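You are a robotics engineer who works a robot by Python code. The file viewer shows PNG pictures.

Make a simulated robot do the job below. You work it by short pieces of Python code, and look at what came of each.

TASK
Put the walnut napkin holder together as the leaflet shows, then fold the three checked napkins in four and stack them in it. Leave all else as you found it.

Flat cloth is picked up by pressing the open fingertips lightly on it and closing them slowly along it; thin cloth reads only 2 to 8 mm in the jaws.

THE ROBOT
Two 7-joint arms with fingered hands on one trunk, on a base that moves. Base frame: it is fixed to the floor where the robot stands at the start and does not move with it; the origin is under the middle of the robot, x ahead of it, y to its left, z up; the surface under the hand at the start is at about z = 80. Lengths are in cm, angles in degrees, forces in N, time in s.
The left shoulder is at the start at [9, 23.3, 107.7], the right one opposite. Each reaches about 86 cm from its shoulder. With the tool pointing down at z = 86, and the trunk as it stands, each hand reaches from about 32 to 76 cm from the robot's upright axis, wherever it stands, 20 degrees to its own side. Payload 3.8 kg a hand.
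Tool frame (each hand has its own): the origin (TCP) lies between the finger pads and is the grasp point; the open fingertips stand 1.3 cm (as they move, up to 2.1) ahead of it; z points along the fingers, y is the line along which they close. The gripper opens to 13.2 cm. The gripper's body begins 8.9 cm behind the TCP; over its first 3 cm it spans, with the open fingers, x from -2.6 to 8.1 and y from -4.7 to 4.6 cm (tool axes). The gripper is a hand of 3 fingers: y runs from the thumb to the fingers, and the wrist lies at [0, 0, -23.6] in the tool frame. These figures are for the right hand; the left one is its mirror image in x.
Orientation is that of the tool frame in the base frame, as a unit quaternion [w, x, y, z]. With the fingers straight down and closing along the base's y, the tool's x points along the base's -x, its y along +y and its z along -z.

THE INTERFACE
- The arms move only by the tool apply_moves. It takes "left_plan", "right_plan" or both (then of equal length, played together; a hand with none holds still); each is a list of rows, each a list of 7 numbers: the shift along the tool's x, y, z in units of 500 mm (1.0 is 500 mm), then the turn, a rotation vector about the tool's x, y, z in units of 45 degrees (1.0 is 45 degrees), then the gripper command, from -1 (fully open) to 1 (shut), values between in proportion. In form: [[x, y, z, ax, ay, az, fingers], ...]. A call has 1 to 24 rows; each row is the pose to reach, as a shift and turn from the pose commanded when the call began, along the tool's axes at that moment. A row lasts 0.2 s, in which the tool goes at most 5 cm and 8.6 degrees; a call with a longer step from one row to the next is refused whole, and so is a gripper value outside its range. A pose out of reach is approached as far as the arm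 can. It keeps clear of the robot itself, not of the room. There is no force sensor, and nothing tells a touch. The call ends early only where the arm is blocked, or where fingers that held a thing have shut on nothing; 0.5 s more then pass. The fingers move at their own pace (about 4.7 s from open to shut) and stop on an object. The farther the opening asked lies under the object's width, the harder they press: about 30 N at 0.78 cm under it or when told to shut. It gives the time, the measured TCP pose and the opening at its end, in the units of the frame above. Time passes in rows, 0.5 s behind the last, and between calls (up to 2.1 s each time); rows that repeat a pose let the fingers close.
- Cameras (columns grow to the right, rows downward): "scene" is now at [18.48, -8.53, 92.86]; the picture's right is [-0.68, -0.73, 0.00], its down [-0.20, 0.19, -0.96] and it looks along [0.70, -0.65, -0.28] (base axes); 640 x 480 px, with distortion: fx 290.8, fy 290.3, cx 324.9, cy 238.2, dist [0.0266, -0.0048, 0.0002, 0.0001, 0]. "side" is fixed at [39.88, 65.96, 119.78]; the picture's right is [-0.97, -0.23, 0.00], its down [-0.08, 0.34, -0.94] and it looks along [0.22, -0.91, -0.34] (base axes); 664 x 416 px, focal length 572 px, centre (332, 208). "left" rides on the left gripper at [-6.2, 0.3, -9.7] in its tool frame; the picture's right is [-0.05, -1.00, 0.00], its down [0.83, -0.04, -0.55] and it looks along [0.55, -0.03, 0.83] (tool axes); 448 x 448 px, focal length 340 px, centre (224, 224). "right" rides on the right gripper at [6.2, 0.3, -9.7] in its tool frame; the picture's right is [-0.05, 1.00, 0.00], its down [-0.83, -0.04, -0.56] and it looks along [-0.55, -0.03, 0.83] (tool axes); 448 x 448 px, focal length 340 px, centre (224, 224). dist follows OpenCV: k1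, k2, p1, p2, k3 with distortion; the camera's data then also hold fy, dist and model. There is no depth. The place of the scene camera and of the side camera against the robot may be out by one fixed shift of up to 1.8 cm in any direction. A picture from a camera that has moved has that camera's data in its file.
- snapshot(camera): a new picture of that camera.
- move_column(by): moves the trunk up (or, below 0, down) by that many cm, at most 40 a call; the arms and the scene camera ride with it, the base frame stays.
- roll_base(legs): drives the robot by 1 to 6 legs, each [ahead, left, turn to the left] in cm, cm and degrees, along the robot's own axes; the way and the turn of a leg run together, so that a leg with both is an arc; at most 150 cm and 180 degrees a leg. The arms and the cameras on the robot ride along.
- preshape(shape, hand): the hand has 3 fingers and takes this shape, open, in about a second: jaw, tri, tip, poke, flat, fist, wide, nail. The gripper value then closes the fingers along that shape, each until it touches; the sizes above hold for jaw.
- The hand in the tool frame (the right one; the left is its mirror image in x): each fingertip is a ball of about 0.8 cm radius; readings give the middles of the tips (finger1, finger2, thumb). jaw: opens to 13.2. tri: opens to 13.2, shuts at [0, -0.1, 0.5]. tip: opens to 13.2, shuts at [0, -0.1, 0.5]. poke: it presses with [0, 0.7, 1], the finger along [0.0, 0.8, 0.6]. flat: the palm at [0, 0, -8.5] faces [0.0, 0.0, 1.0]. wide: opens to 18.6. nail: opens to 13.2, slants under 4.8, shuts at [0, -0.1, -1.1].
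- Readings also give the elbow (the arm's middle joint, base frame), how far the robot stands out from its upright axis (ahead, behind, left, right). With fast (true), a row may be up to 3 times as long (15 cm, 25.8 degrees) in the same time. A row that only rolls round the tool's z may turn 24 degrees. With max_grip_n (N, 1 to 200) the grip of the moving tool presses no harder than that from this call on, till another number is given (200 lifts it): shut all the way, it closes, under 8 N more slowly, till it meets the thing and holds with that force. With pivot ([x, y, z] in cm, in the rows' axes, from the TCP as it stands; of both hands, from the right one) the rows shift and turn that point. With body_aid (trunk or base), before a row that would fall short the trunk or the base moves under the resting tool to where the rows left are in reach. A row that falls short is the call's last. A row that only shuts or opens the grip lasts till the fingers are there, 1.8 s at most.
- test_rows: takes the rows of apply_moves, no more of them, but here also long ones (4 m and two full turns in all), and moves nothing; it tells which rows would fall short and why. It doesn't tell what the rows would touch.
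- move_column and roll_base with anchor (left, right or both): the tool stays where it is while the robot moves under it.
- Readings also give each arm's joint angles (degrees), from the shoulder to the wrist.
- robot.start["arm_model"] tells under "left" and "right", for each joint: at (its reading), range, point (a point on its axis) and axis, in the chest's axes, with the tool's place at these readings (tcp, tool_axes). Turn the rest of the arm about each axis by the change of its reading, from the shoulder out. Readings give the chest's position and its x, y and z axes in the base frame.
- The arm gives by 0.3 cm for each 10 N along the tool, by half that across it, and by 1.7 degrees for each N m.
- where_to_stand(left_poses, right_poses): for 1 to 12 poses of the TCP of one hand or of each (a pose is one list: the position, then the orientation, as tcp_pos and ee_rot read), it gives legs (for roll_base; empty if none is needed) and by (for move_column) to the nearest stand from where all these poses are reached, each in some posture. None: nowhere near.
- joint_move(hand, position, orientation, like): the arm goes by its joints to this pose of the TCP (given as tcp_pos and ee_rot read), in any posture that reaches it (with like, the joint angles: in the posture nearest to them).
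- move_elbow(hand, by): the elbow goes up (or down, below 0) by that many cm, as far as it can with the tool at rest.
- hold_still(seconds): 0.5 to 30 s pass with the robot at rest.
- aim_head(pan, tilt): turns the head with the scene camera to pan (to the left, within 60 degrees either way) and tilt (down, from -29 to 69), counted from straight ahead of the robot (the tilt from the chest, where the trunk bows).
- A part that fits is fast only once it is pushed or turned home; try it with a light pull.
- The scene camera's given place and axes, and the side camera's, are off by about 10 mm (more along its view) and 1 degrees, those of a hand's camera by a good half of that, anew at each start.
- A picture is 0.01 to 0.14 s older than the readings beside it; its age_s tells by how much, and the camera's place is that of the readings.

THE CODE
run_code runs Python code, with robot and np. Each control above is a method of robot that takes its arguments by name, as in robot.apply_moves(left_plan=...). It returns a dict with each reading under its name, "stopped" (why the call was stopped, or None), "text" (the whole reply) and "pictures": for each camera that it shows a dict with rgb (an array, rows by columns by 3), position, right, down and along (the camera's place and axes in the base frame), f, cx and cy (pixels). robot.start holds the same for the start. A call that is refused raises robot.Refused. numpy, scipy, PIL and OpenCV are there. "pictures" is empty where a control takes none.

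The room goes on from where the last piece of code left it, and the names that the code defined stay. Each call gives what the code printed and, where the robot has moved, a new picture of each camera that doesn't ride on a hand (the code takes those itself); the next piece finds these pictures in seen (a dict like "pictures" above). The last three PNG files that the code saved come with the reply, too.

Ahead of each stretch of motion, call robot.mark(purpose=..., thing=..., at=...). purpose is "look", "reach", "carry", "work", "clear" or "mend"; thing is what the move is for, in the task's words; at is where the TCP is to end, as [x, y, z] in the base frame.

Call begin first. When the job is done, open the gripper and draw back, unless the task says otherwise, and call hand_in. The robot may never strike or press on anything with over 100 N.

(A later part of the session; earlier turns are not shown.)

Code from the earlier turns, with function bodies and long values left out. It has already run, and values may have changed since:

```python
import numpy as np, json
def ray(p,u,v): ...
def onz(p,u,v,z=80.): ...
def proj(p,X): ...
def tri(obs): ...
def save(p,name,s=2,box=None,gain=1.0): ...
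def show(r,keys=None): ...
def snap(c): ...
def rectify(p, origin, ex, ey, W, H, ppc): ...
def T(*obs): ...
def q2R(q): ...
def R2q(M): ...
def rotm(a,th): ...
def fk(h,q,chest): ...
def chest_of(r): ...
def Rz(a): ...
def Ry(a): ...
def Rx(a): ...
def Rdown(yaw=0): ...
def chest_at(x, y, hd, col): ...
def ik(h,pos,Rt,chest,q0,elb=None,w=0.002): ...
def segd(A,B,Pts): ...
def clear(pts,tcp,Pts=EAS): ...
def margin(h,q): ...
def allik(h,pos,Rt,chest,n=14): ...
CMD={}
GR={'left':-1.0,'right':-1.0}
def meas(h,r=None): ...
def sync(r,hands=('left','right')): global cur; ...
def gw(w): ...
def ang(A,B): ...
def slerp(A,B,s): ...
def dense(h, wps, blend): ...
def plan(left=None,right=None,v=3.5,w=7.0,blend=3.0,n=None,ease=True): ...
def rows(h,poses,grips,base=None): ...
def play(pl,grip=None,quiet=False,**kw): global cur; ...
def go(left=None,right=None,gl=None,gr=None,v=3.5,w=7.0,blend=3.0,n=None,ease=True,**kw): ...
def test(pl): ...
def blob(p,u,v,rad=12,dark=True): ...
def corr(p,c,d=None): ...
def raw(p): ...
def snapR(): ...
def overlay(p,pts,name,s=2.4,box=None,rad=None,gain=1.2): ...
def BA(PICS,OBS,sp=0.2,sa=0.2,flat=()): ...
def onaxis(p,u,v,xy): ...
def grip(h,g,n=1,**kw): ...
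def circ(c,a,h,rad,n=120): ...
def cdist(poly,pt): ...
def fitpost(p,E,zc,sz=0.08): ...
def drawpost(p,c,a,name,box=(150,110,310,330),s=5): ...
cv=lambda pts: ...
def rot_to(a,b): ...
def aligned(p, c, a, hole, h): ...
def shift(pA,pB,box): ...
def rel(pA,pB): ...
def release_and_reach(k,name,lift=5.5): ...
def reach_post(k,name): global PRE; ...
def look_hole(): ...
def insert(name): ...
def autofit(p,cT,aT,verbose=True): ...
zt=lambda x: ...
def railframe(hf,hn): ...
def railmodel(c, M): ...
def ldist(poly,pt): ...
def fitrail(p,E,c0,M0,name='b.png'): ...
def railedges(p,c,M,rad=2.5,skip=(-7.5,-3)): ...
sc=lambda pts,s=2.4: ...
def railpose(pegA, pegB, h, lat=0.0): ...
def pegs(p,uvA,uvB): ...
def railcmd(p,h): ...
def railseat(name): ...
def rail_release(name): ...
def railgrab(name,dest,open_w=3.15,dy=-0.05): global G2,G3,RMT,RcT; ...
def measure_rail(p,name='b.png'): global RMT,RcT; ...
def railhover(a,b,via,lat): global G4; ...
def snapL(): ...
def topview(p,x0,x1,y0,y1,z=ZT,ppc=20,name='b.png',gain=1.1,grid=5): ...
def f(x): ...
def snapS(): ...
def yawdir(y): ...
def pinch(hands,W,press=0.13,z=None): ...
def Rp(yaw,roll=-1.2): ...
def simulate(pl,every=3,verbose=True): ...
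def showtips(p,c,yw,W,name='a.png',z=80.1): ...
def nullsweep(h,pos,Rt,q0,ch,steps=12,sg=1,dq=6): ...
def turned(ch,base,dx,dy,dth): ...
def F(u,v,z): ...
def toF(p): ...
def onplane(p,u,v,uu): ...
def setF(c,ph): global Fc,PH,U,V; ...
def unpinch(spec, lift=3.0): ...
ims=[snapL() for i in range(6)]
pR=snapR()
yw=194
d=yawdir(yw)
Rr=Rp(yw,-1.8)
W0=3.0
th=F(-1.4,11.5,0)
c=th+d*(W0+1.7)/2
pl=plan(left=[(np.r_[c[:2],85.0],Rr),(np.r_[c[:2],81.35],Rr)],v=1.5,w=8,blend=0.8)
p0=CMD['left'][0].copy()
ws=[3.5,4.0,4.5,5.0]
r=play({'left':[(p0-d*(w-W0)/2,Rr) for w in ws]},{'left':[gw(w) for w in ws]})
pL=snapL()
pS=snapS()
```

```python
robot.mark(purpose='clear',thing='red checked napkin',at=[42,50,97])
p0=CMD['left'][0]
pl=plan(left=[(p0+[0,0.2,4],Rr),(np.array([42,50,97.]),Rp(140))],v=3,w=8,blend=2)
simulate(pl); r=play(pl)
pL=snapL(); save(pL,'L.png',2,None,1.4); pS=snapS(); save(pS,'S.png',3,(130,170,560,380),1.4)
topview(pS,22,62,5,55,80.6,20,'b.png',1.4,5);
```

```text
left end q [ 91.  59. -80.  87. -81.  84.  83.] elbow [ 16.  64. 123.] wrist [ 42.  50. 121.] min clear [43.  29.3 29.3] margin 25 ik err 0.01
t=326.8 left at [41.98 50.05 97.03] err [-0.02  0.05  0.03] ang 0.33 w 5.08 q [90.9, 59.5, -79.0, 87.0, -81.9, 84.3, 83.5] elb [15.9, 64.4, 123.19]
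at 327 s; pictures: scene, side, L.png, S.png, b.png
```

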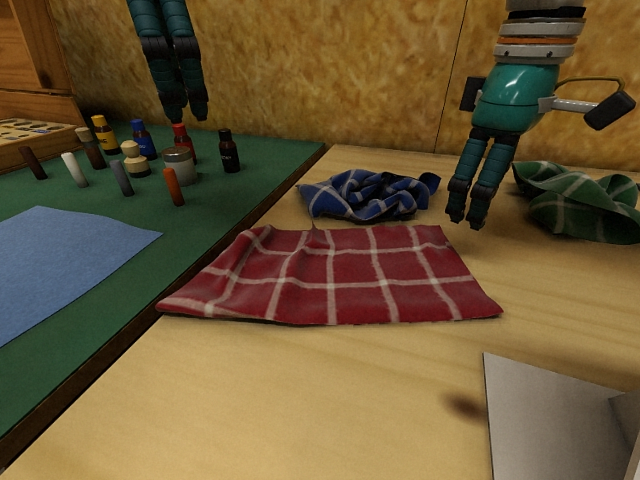

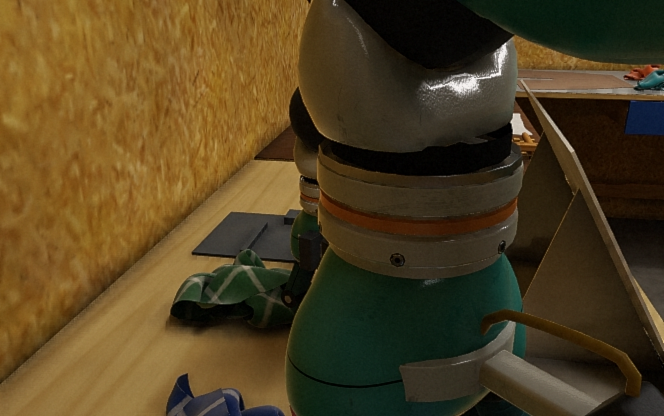

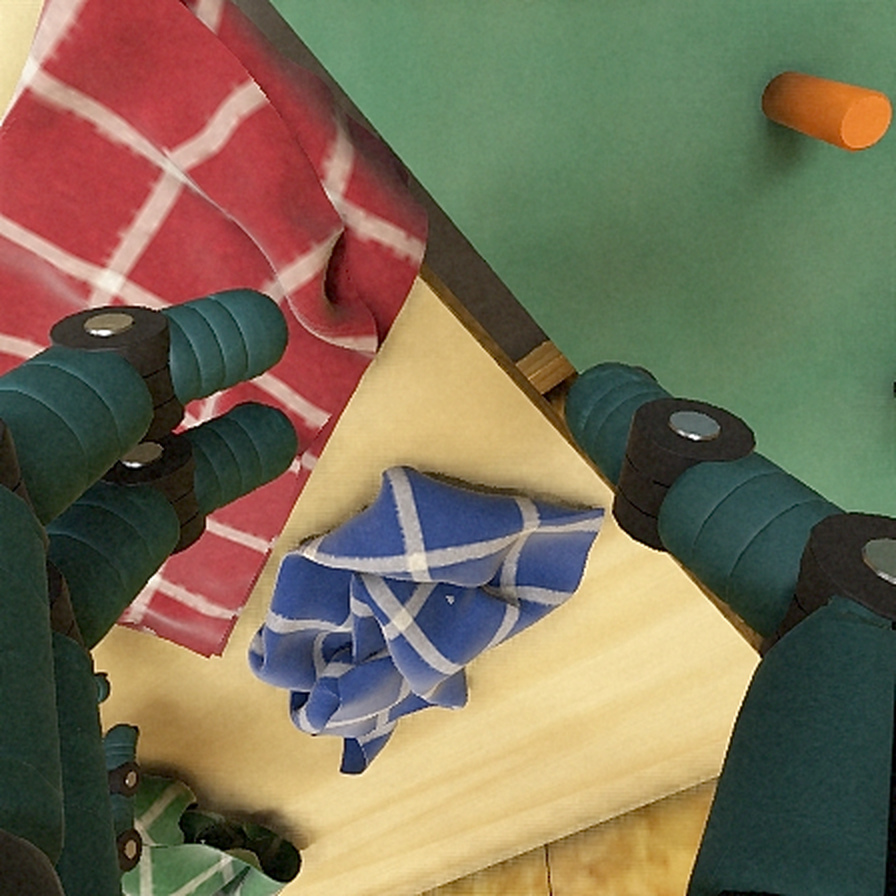

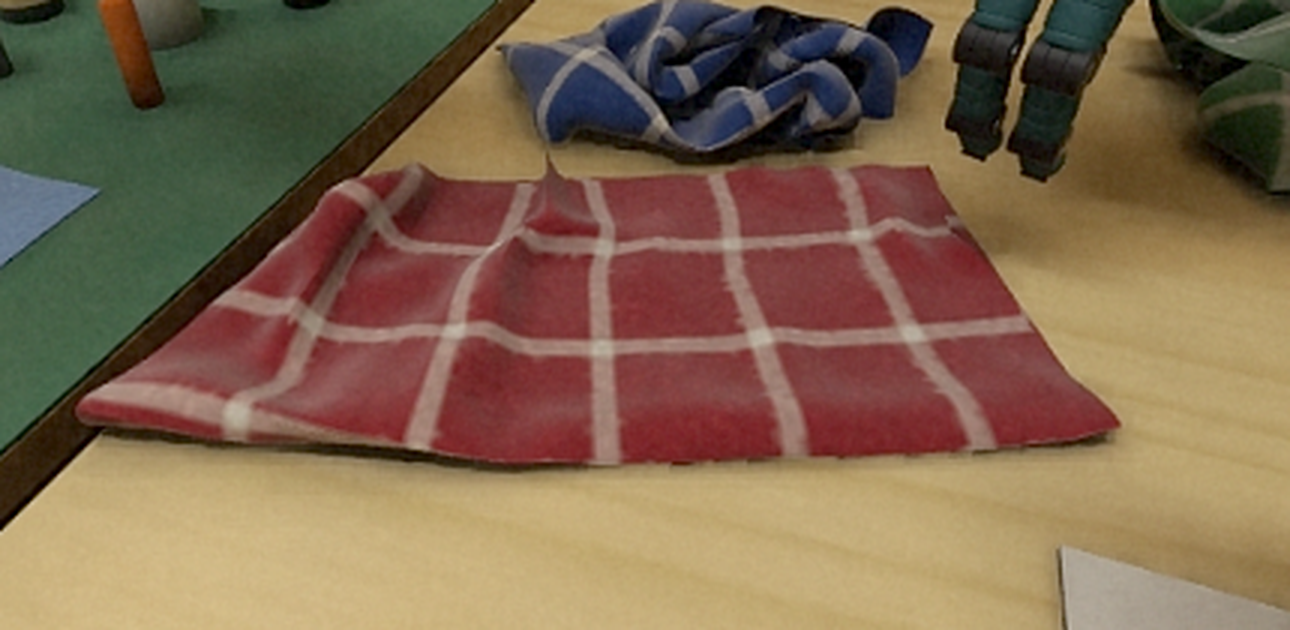

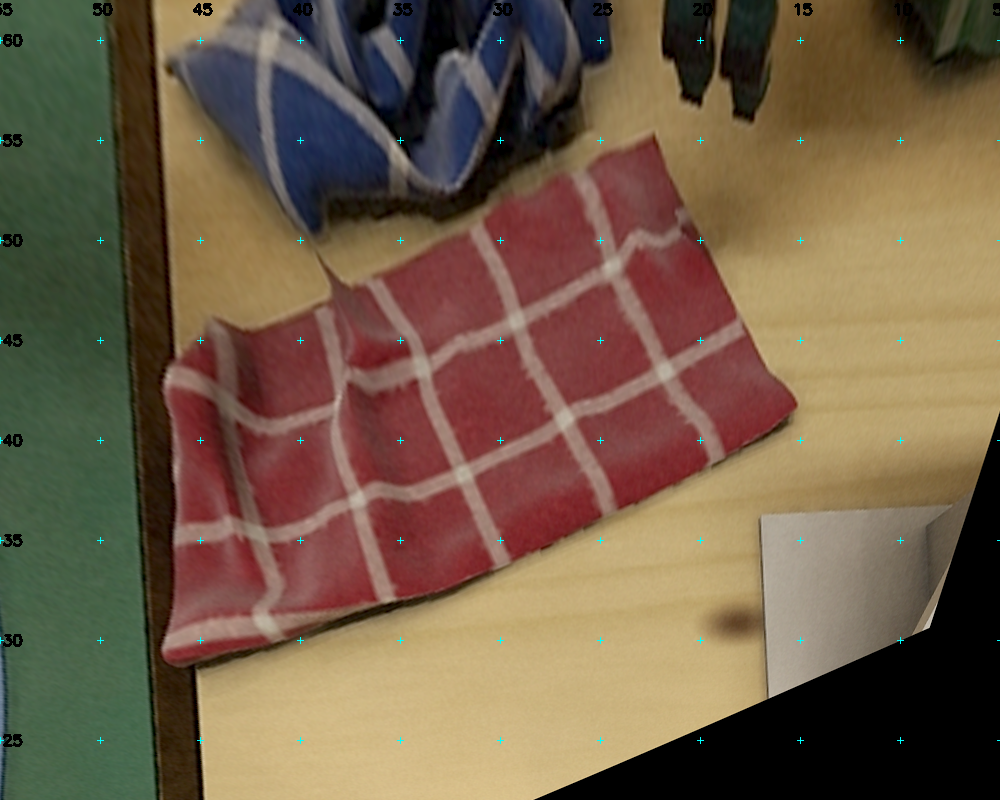

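```python
ywM=24.5; WM=9.0; cM=np.array([41.6,33.1,0])
pl=plan(right=[(np.array([47,25,88.]),Rp(50)),(np.r_[cM[:2],86.],Rp(ywM,-0.6))],v=2.8,w=8)
pl2=plan(right=[(np.array([47,25,88.]),Rp(50)),(np.r_[cM[:2],86.],Rp(ywM)),(np.r_[cM[:2],81.3],Rp(ywM))],v=2.8,w=8); o=simulate(pl2)
if min(o['right'][0])>7:
    robot.mark(purpose='reach',thing='middle of the half-folded red checked napkin',at=[41.6,33.1,81.4])
    r=play(pl,{'right':gw(WM)}); print(r['right_fingertips'])
    pR=snapR(); showtips(pR,cM,ywM,WM,'a.png',80.6); pS=snapS(); save(pS,'S.png',3,(130,120,560,380),1.4)
```

```text
right end q [ 105.   11. -117.   65.  -61.   53.  141.] elbow [ 33.   9. 121.] wrist [ 42.  33. 105.] min clear [13.8  9.8 18.8] margin 30 ik err 0.0
t=328.8 right at [41.64 33.15 85.99] err [ 0.04  0.05 -0.01] ang 0.18 w 8.9 q [111.1, 13.3, -116.5, 68.4, -57.0, 55.2, 141.2] elb [33.01, 8.89, 125.13]
[[1.22, 5.3, 0.47], [-1.22, 5.42, 0.54], [-0.01, -5.47, 0.42]]
at 329 s; pictures: scene, side, a.png, S.png
```

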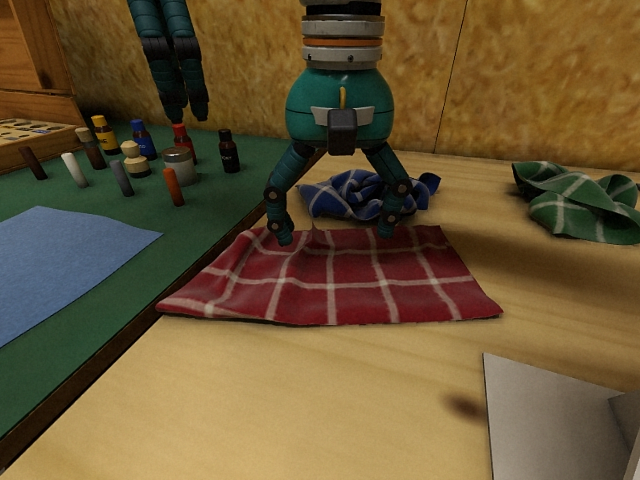

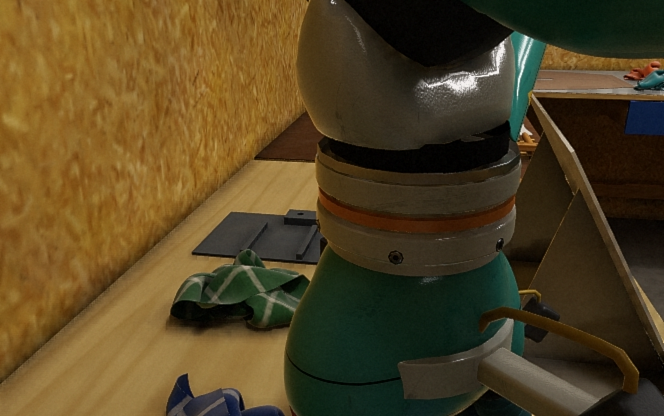

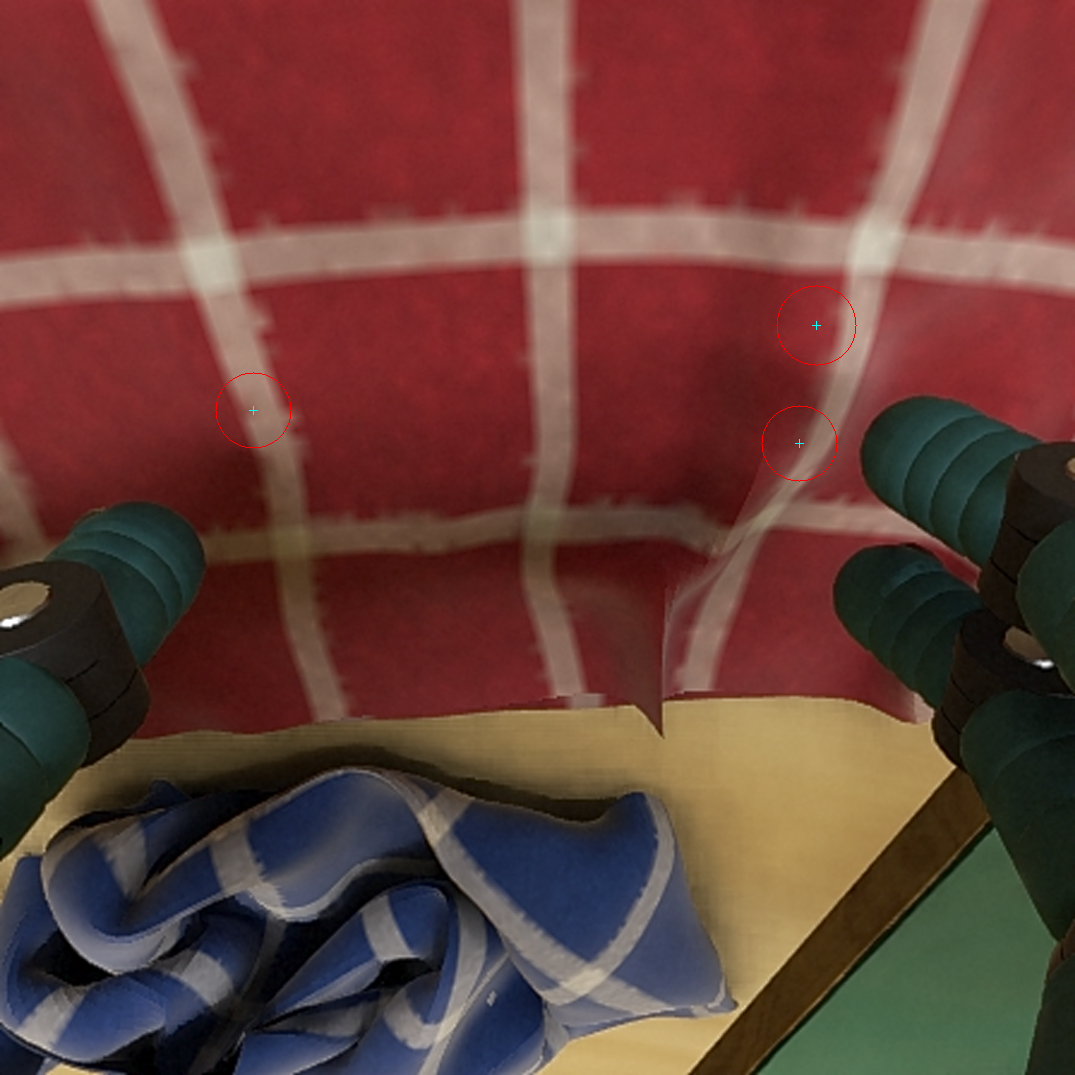

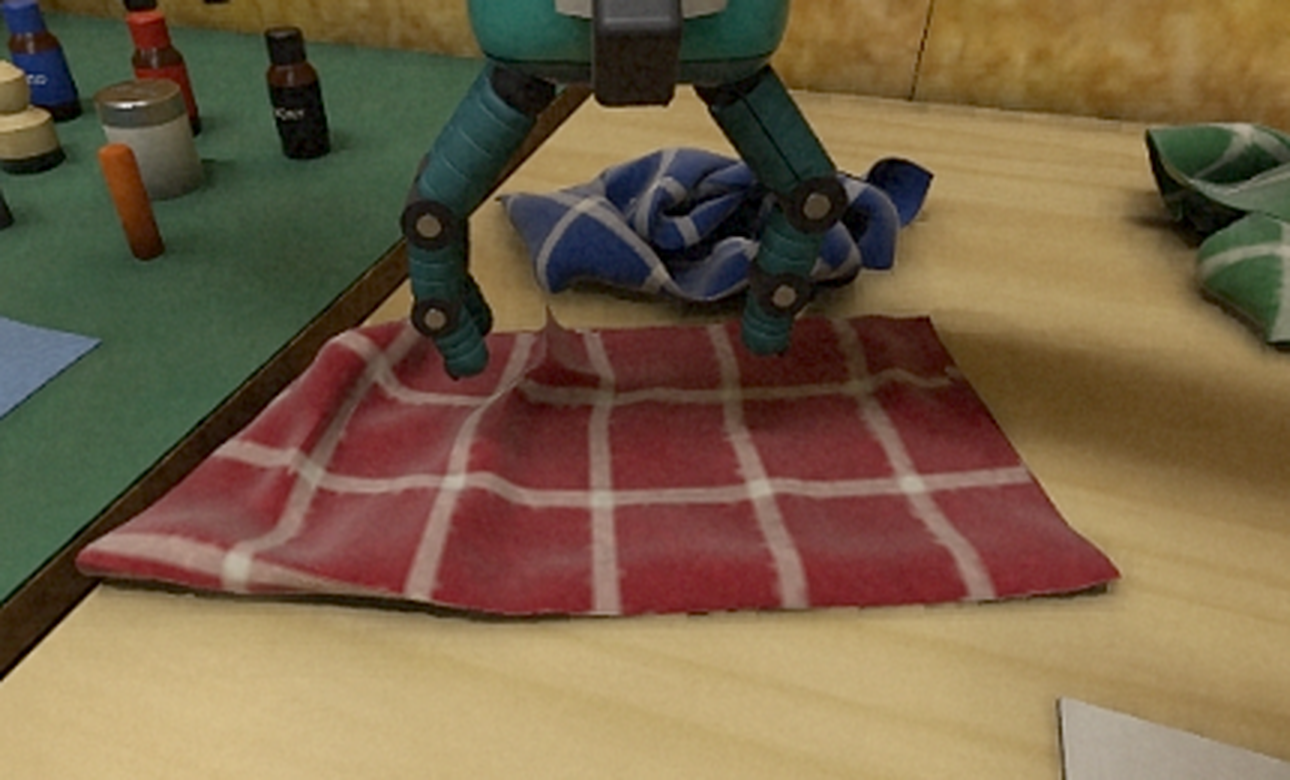

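```python
d=yawdir(ywM); cM=cM+0.25*d; zz=81.4; Rr=Rp(ywM,-0.6)
pl=plan(right=[(np.r_[cM[:2],zz],Rr)],v=1.3); n=len(pl['right'])
ws=list(np.arange(8.55,5.3,-0.45)); pl['right']+=[pl['right'][-1]]*len(ws)
r=play(pl,{'right':[GR['right']]*n+[gw(w) for w in ws]}); print(r['right_fingertips'])
pR=snapR(); save(pR,'R.png',2,None,1.4); pS=snapS(); save(pS,'S.png',3,(130,120,560,380),1.4); pL=snapL(); save(pL,'L.png',2,None,1.4)
```

```text
t=334.2 right at [41.5  33.39 81.51] err [0.   0.06 0.11] ang 0.16 w 2.2 q [106.3, 9.8, -118.2, 64.1, -58.6, 52.7, 140.6] elb [32.9, 9.91, 121.71]
[[1.2, 1.32, 0.27], [-1.24, 1.4, 0.26], [-0.02, -1.4, 0.11]]
at 334 s; pictures: scene, side, R.png, S.png, L.png
```

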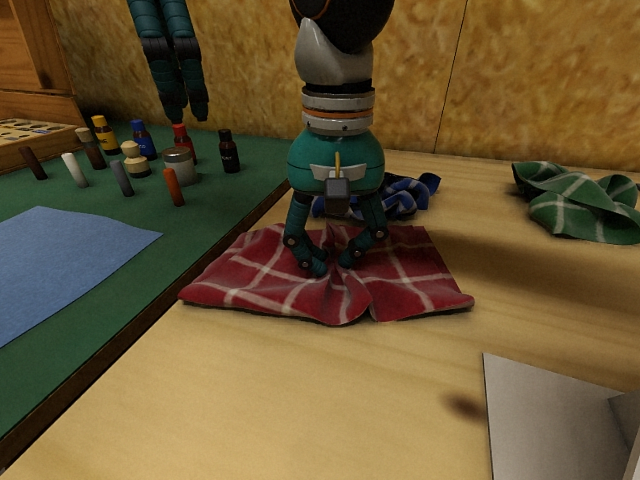

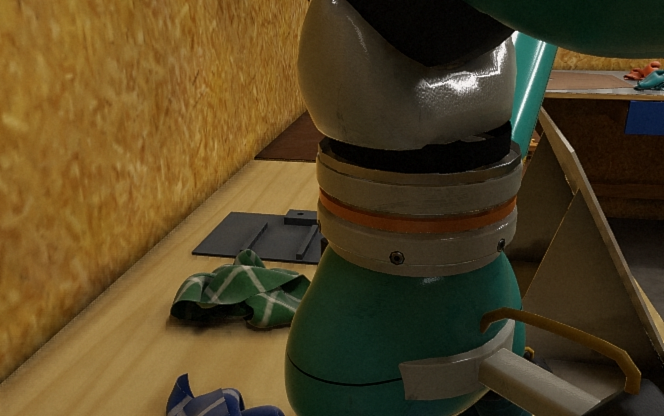

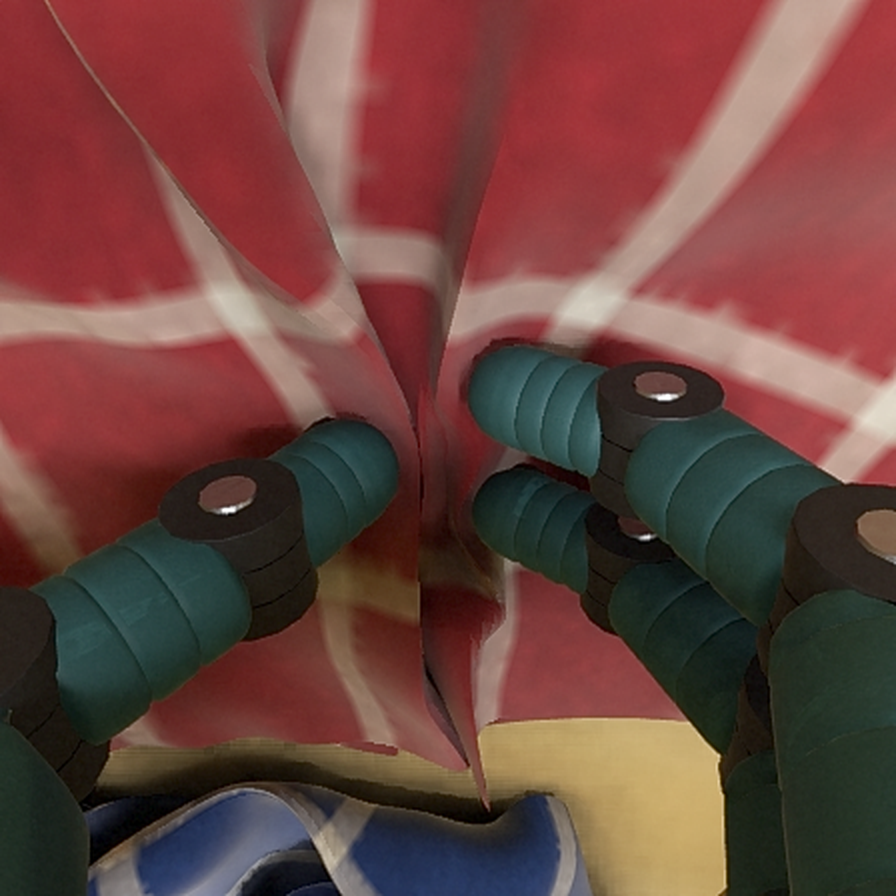

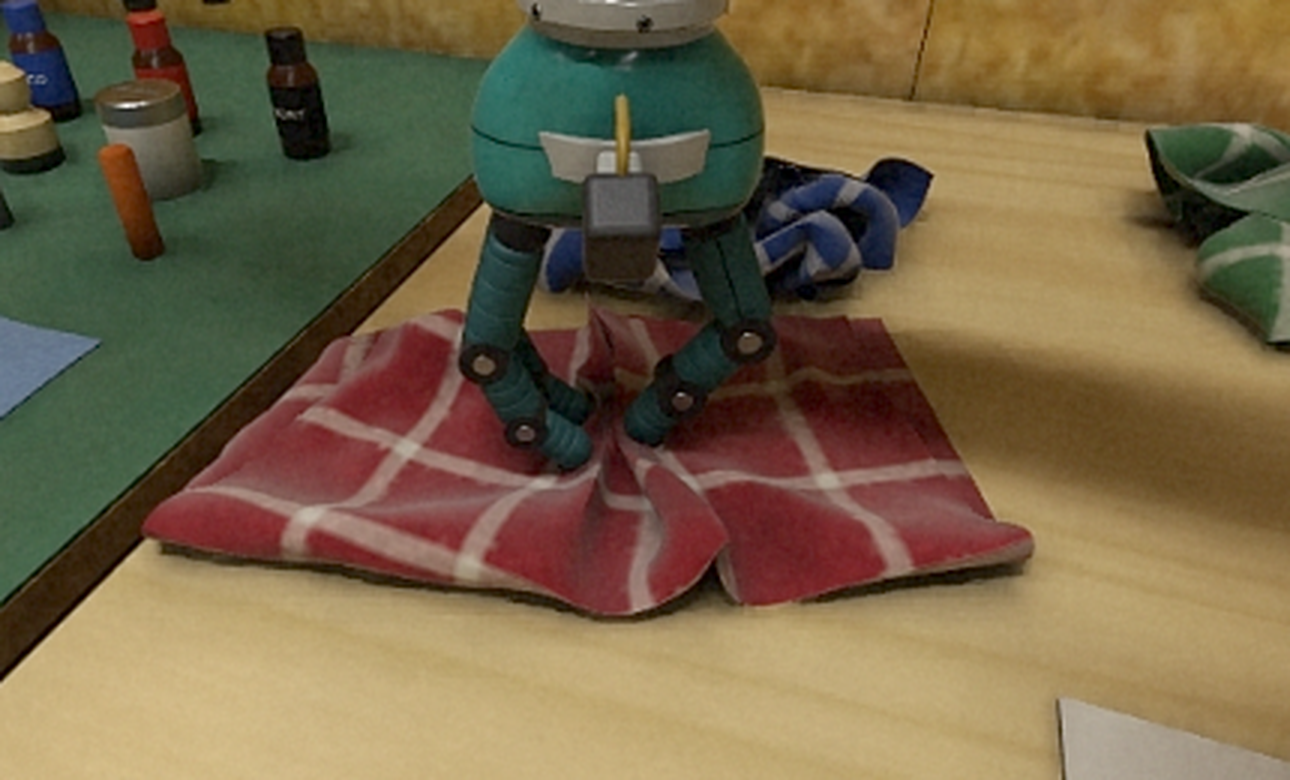

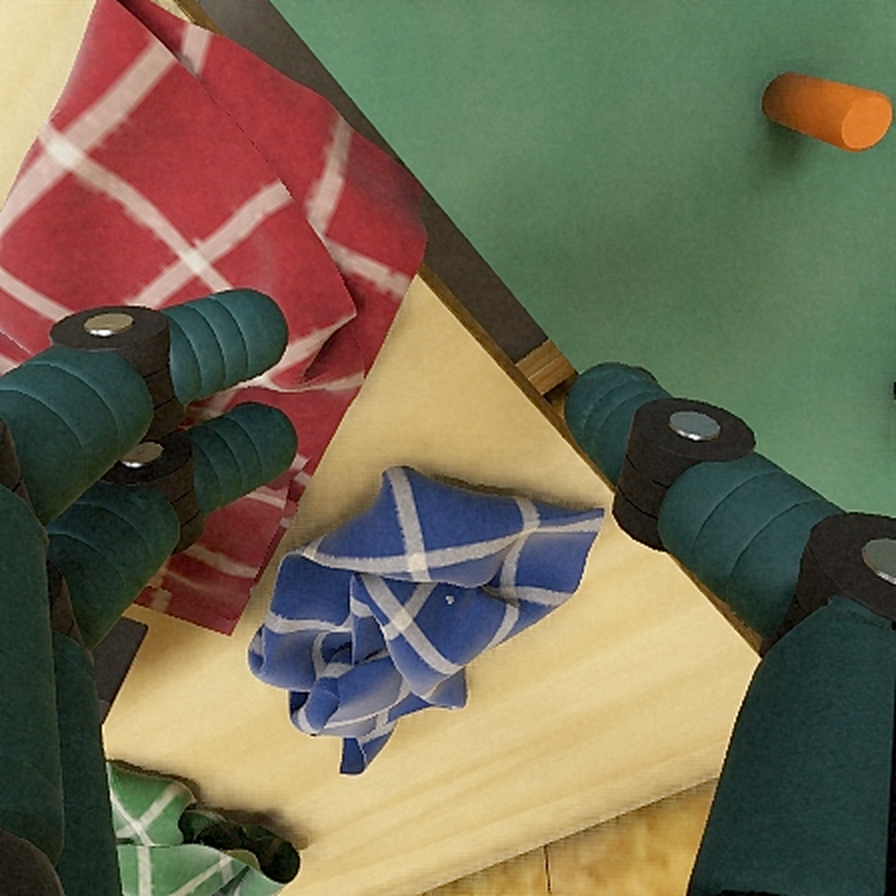

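```python
robot.mark(purpose='mend',thing='red checked napkin: spread the gather flat again',at=[float(cM[0]),float(cM[1]),85])
p0,R0=CMD['right']; p1=p0+[0,0,0.08]
ws=list(np.arange(2.8,9.3,0.5))+[9.2,9.2]
P=[(p1,R0)]*len(ws)+[(p1+[0,0,1.2],R0),(p1+[0,0,4],R0)]
r=play({'right':P},{'right':[gw(w) for w in ws]+[gw(9.2)]*2}); print(r['right_fingertips'])
pR=snapR(); save(pR,'R.png',2,None,1.4); pS=snapS(); save(pS,'S.png',3,(130,120,560,380),1.4); pL=snapL(); save(pL,'L.png',2,None,1.4)
```

```text
t=339.8 right at [41.47 33.29 85.45] err [-0.03 -0.04 -0.03] ang 0.18 w 9.25 q [110.6, 12.8, -116.6, 68.1, -57.3, 54.8, 141.3] elb [33.01, 9.09, 124.71]
[[1.2, 5.34, 0.56], [-1.13, 5.39, 0.45], [0.0, -5.58, 0.42]]
at 340 s; pictures: scene, side, R.png, S.png, L.png
```

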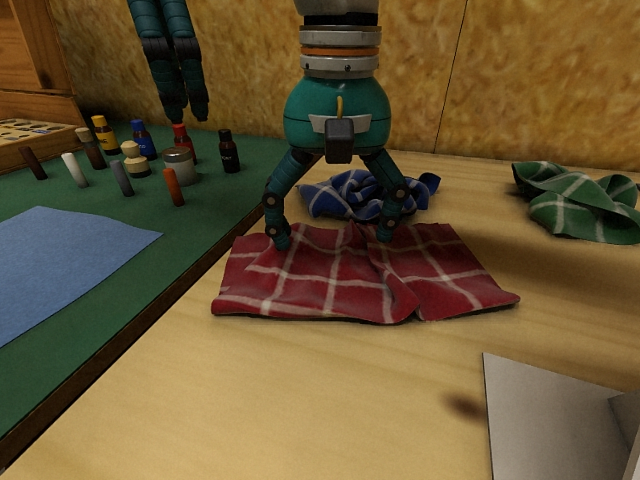

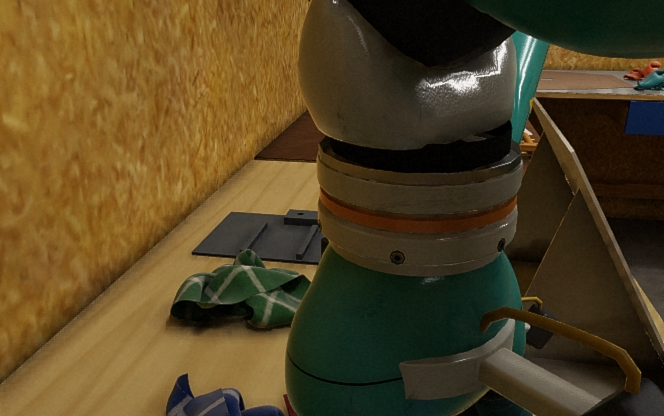

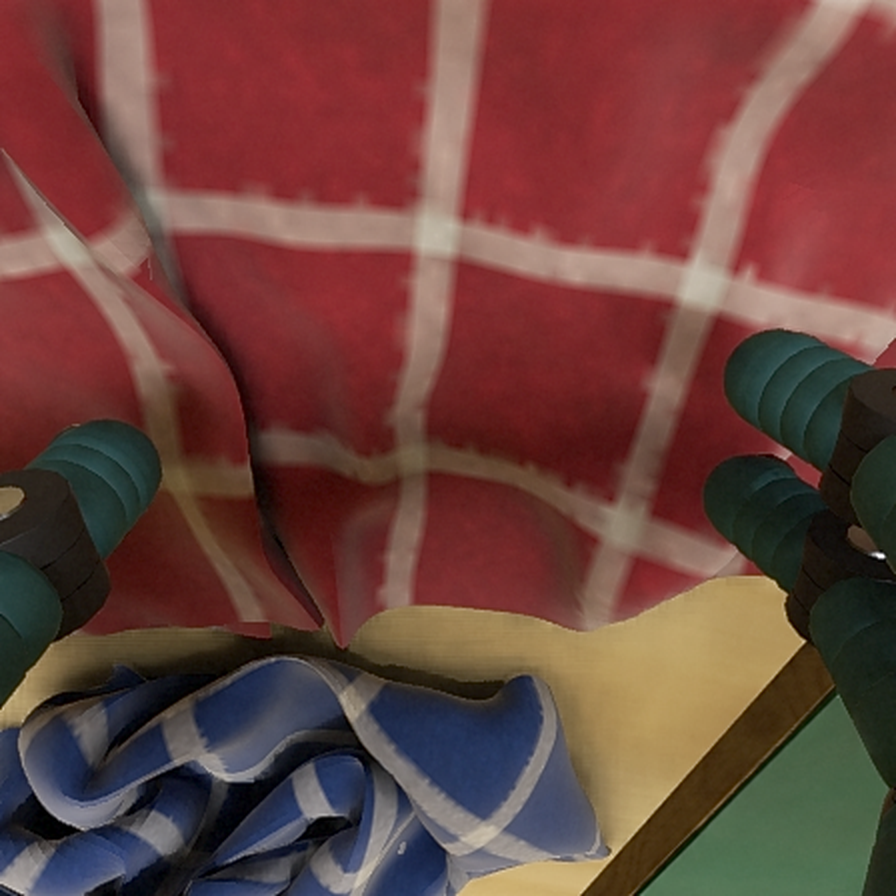

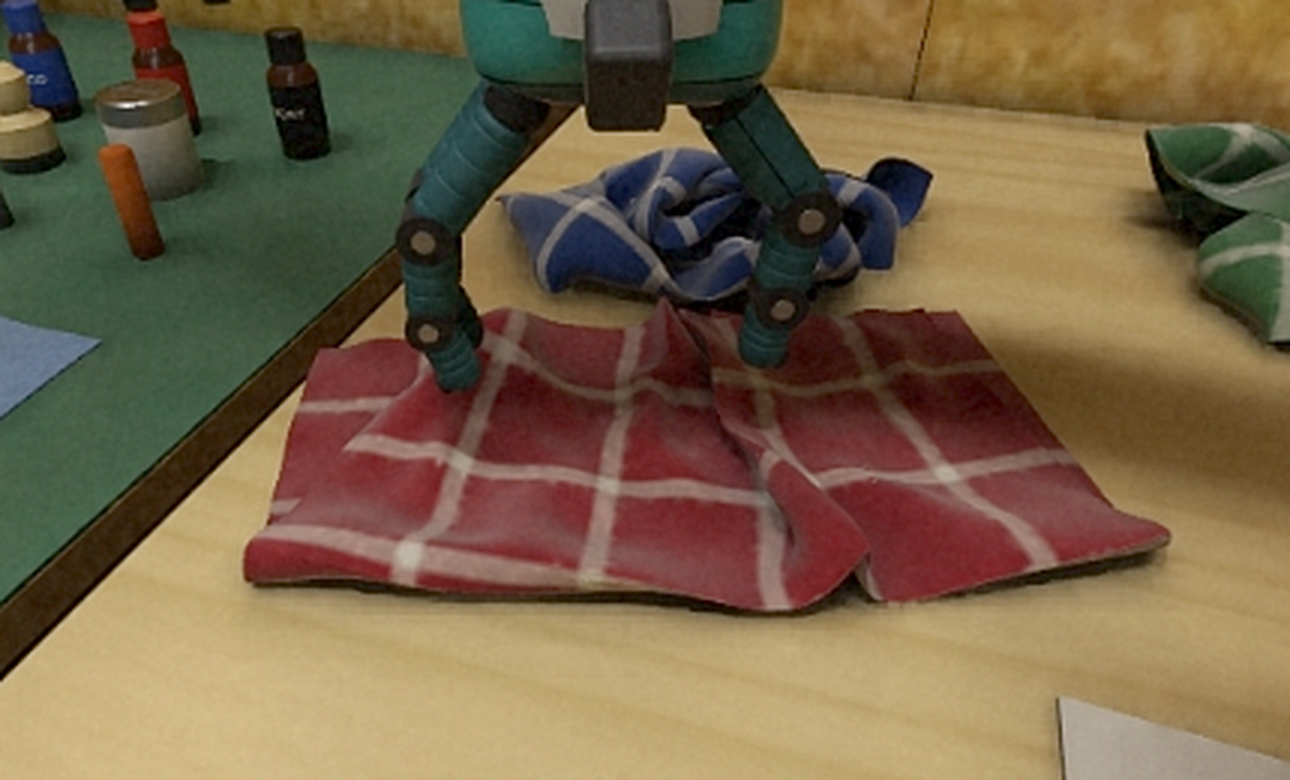

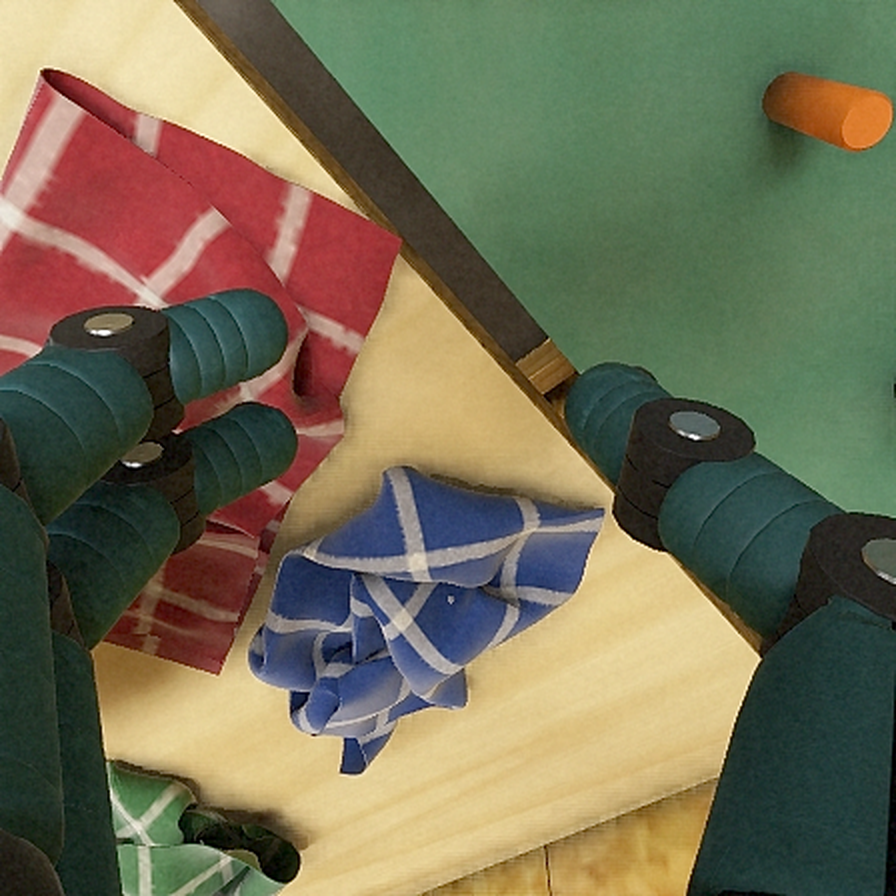

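```python
Nn=onz(pS,130+1168/3,120+537/3,81.0); Cc=onz(pS,130+957/3,120+312/3,80.3); Bb=onz(pS,130+925/3,120+310/3,80.5); Mm=onz(pS,130+1072/3,120+456/3,80.4)
print(Nn,Cc,Bb,Mm)
e=(Cc-Nn)[:2]; ywE=float(np.degrees(np.arctan2(e[1],e[0]))); print(ywE,np.linalg.norm(e))
d=yawdir(ywE); WE=4.4; mid=(Cc+Nn)/2; cE=mid+d*(1.9+(WE+1.7)/2); print(cE)
pl=plan(right=[(np.r_[cE[:2],85.3],Rp(ywE,-0.3))],v=2.8); simulate(plan(right=[(np.r_[cE[:2],85.3],Rp(ywE)),(np.r_[cE[:2],81.2],Rp(ywE))]))
robot.mark(purpose='reach',thing='right end of the half-folded red checked napkin',at=[float(cE[0]),float(cE[1]),81.3])
r=play(pl,{'right':gw(WE)}); print(r['right_fingertips'])
pR=snapR(); showtips(pR,cE,ywE,WE,'a.png',80.5); pS=snapS(); topview(pS,22,62,5,55,80.6,20,'b.png',1.4,5);
```

```text
[43.72 13.7  81.  ] [56.65 21.   80.3 ] [55.9  22.42 80.5 ] [47.61 16.3  80.4 ]
29.458616932278975 14.843442026349981
[47.75 21.66 80.65]
right end q [ 103.   27. -120.   73.  -62.   50.  126.] elbow [ 36.   1. 123.] wrist [ 48.  21. 105.] min clear [14.9 12.6 17.7] margin 27 ik err 0.0
t=341.6 right at [47.72 21.72 85.26] err [-0.03  0.06 -0.04] ang 0.3 w 4.42 q [107.6, 29.5, -119.2, 76.3, -60.7, 52.6, 126.9] elb [35.8, -0.1, 125.71]
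[[1.23, 3.0, 0.51], [-1.22, 3.0, 0.44], [0.07, -3.13, 0.4]]
at 342 s; pictures: scene, side, a.png, b.png
```

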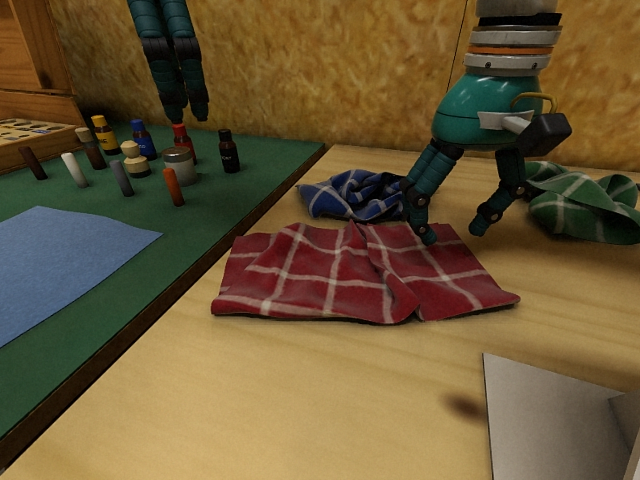

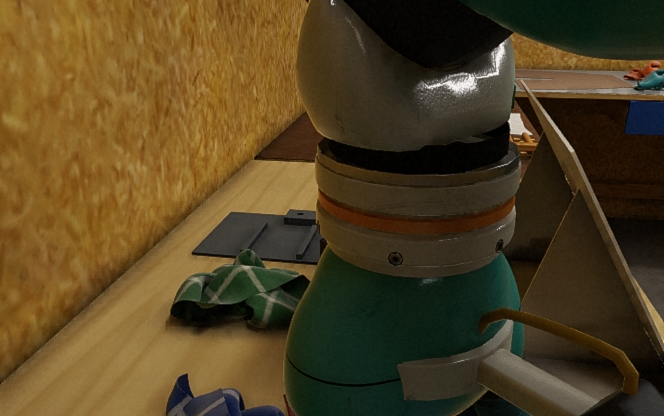

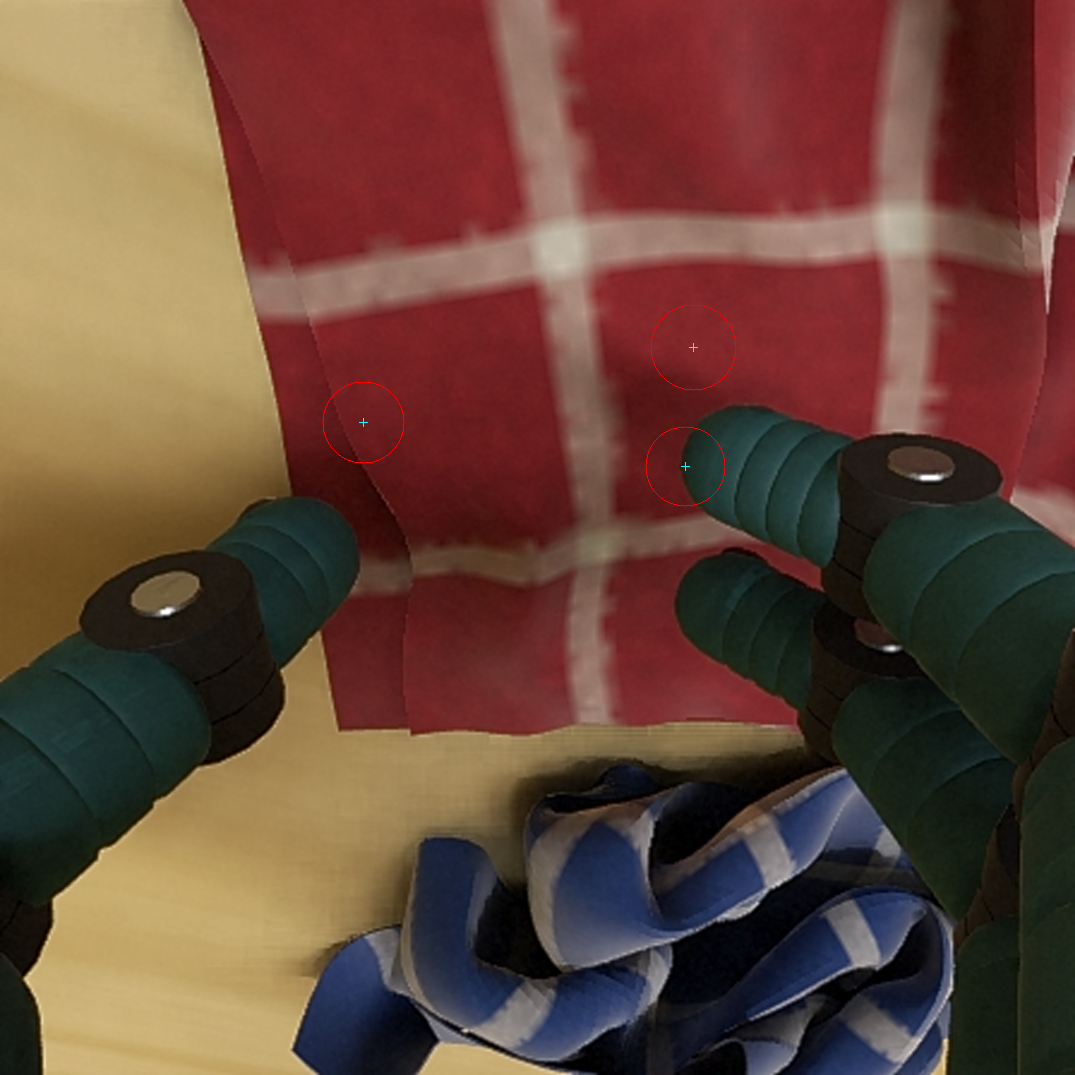

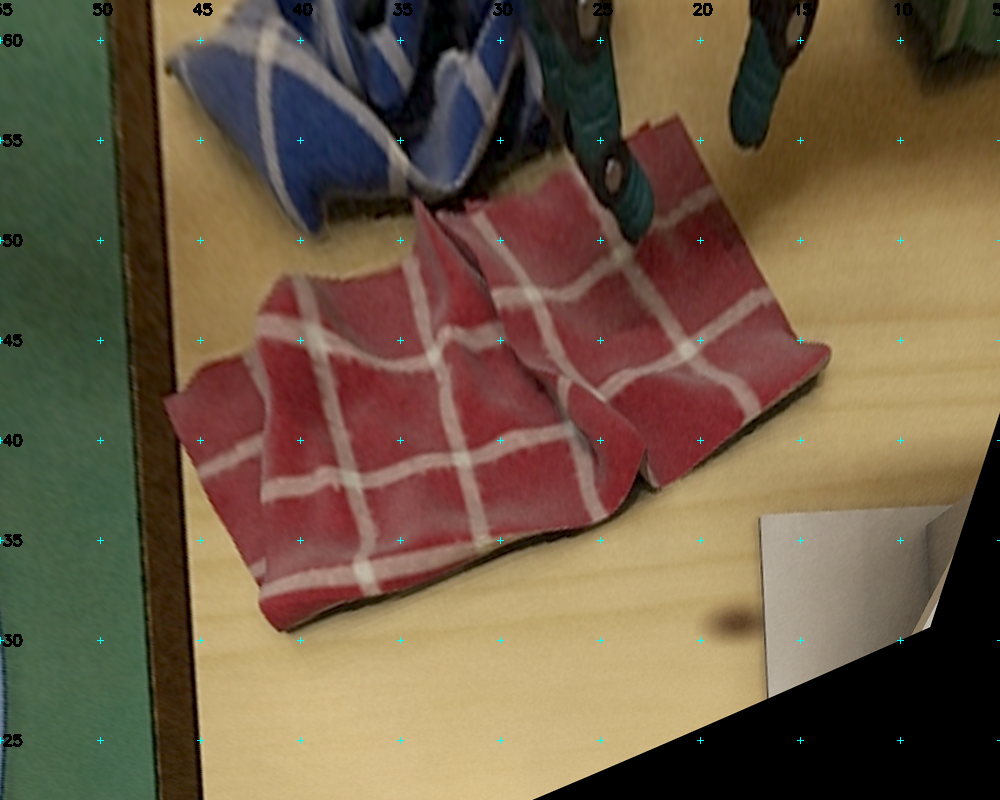

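```python
def pinch2(spec,W,z0,dz=0.22,lift=None,vd=1.3):
    # spec: hand -> (xy, R); z0: hand -> commanded height while open
    pl=plan(**{h:[(np.r_[c[:2],z0[h]],Rr)] for h,(c,Rr) in spec.items()},v=vd); G={}
    ws=list(np.arange(W-0.4,0.5,-0.42))+[0,0,0]
    for h in pl:
        n=len(pl[h]); p,Rr=pl[h][-1]
        pl[h]+=[(p-[0,0,dz*min(1,(i+1)/(0.7*(len(ws)-3)))],Rr) for i in range(len(ws))]; G[h]=[GR[h]]*n+[gw(w) for w in ws]
    r=play(pl,G)
    for h in pl: print(h,r[h+'_fingertips'])
    return r
RE=Rp(ywE,-0.4)
r=pinch2({'right':(cE,RE)},WE,{'right':81.3})
pR=snapR(); save(pR,'a.png',2,None,1.4)
robot.mark(purpose='work',thing='red checked napkin: lift the folded end',at=[46.5,24,88])
r=go(right=[(np.r_[cE[:2],84.],RE),(np.r_[cE[:2]+d[:2]*1.5,88.],RE)],v=2.0); print(r['right_fingertips'])
pR=snapR(); save(pR,'R.png',2,None,1.4); pS=snapS(); save(pS,'S.png',3,(170,100,600,380),1.4)
```

```text
t=346.5 right at [47.78 21.74 81.26] err [0.03 0.08 0.18] ang 0.27 w 0.68 q [103.3, 26.6, -120.2, 72.7, -62.1, 50.0, 126.5] elb [36.0, 0.8, 122.82]
right [[1.25, 0.6, 0.22], [-1.17, 0.63, 0.27], [0.05, -0.48, 0.06]]
t=348.5 right at [47.01 22.98 87.98] err [-0.    0.01 -0.02] ang 0.21 w 0.65 q [110.6, 29.6, -117.9, 77.7, -59.7, 54.8, 128.5] elb [35.4, 0.3, 127.5]
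[[1.25, 0.6, 0.22], [-1.17, 0.63, 0.27], [0.05, -0.48, 0.06]]
at 349 s; pictures: scene, side, a.png, R.png, S.png
```

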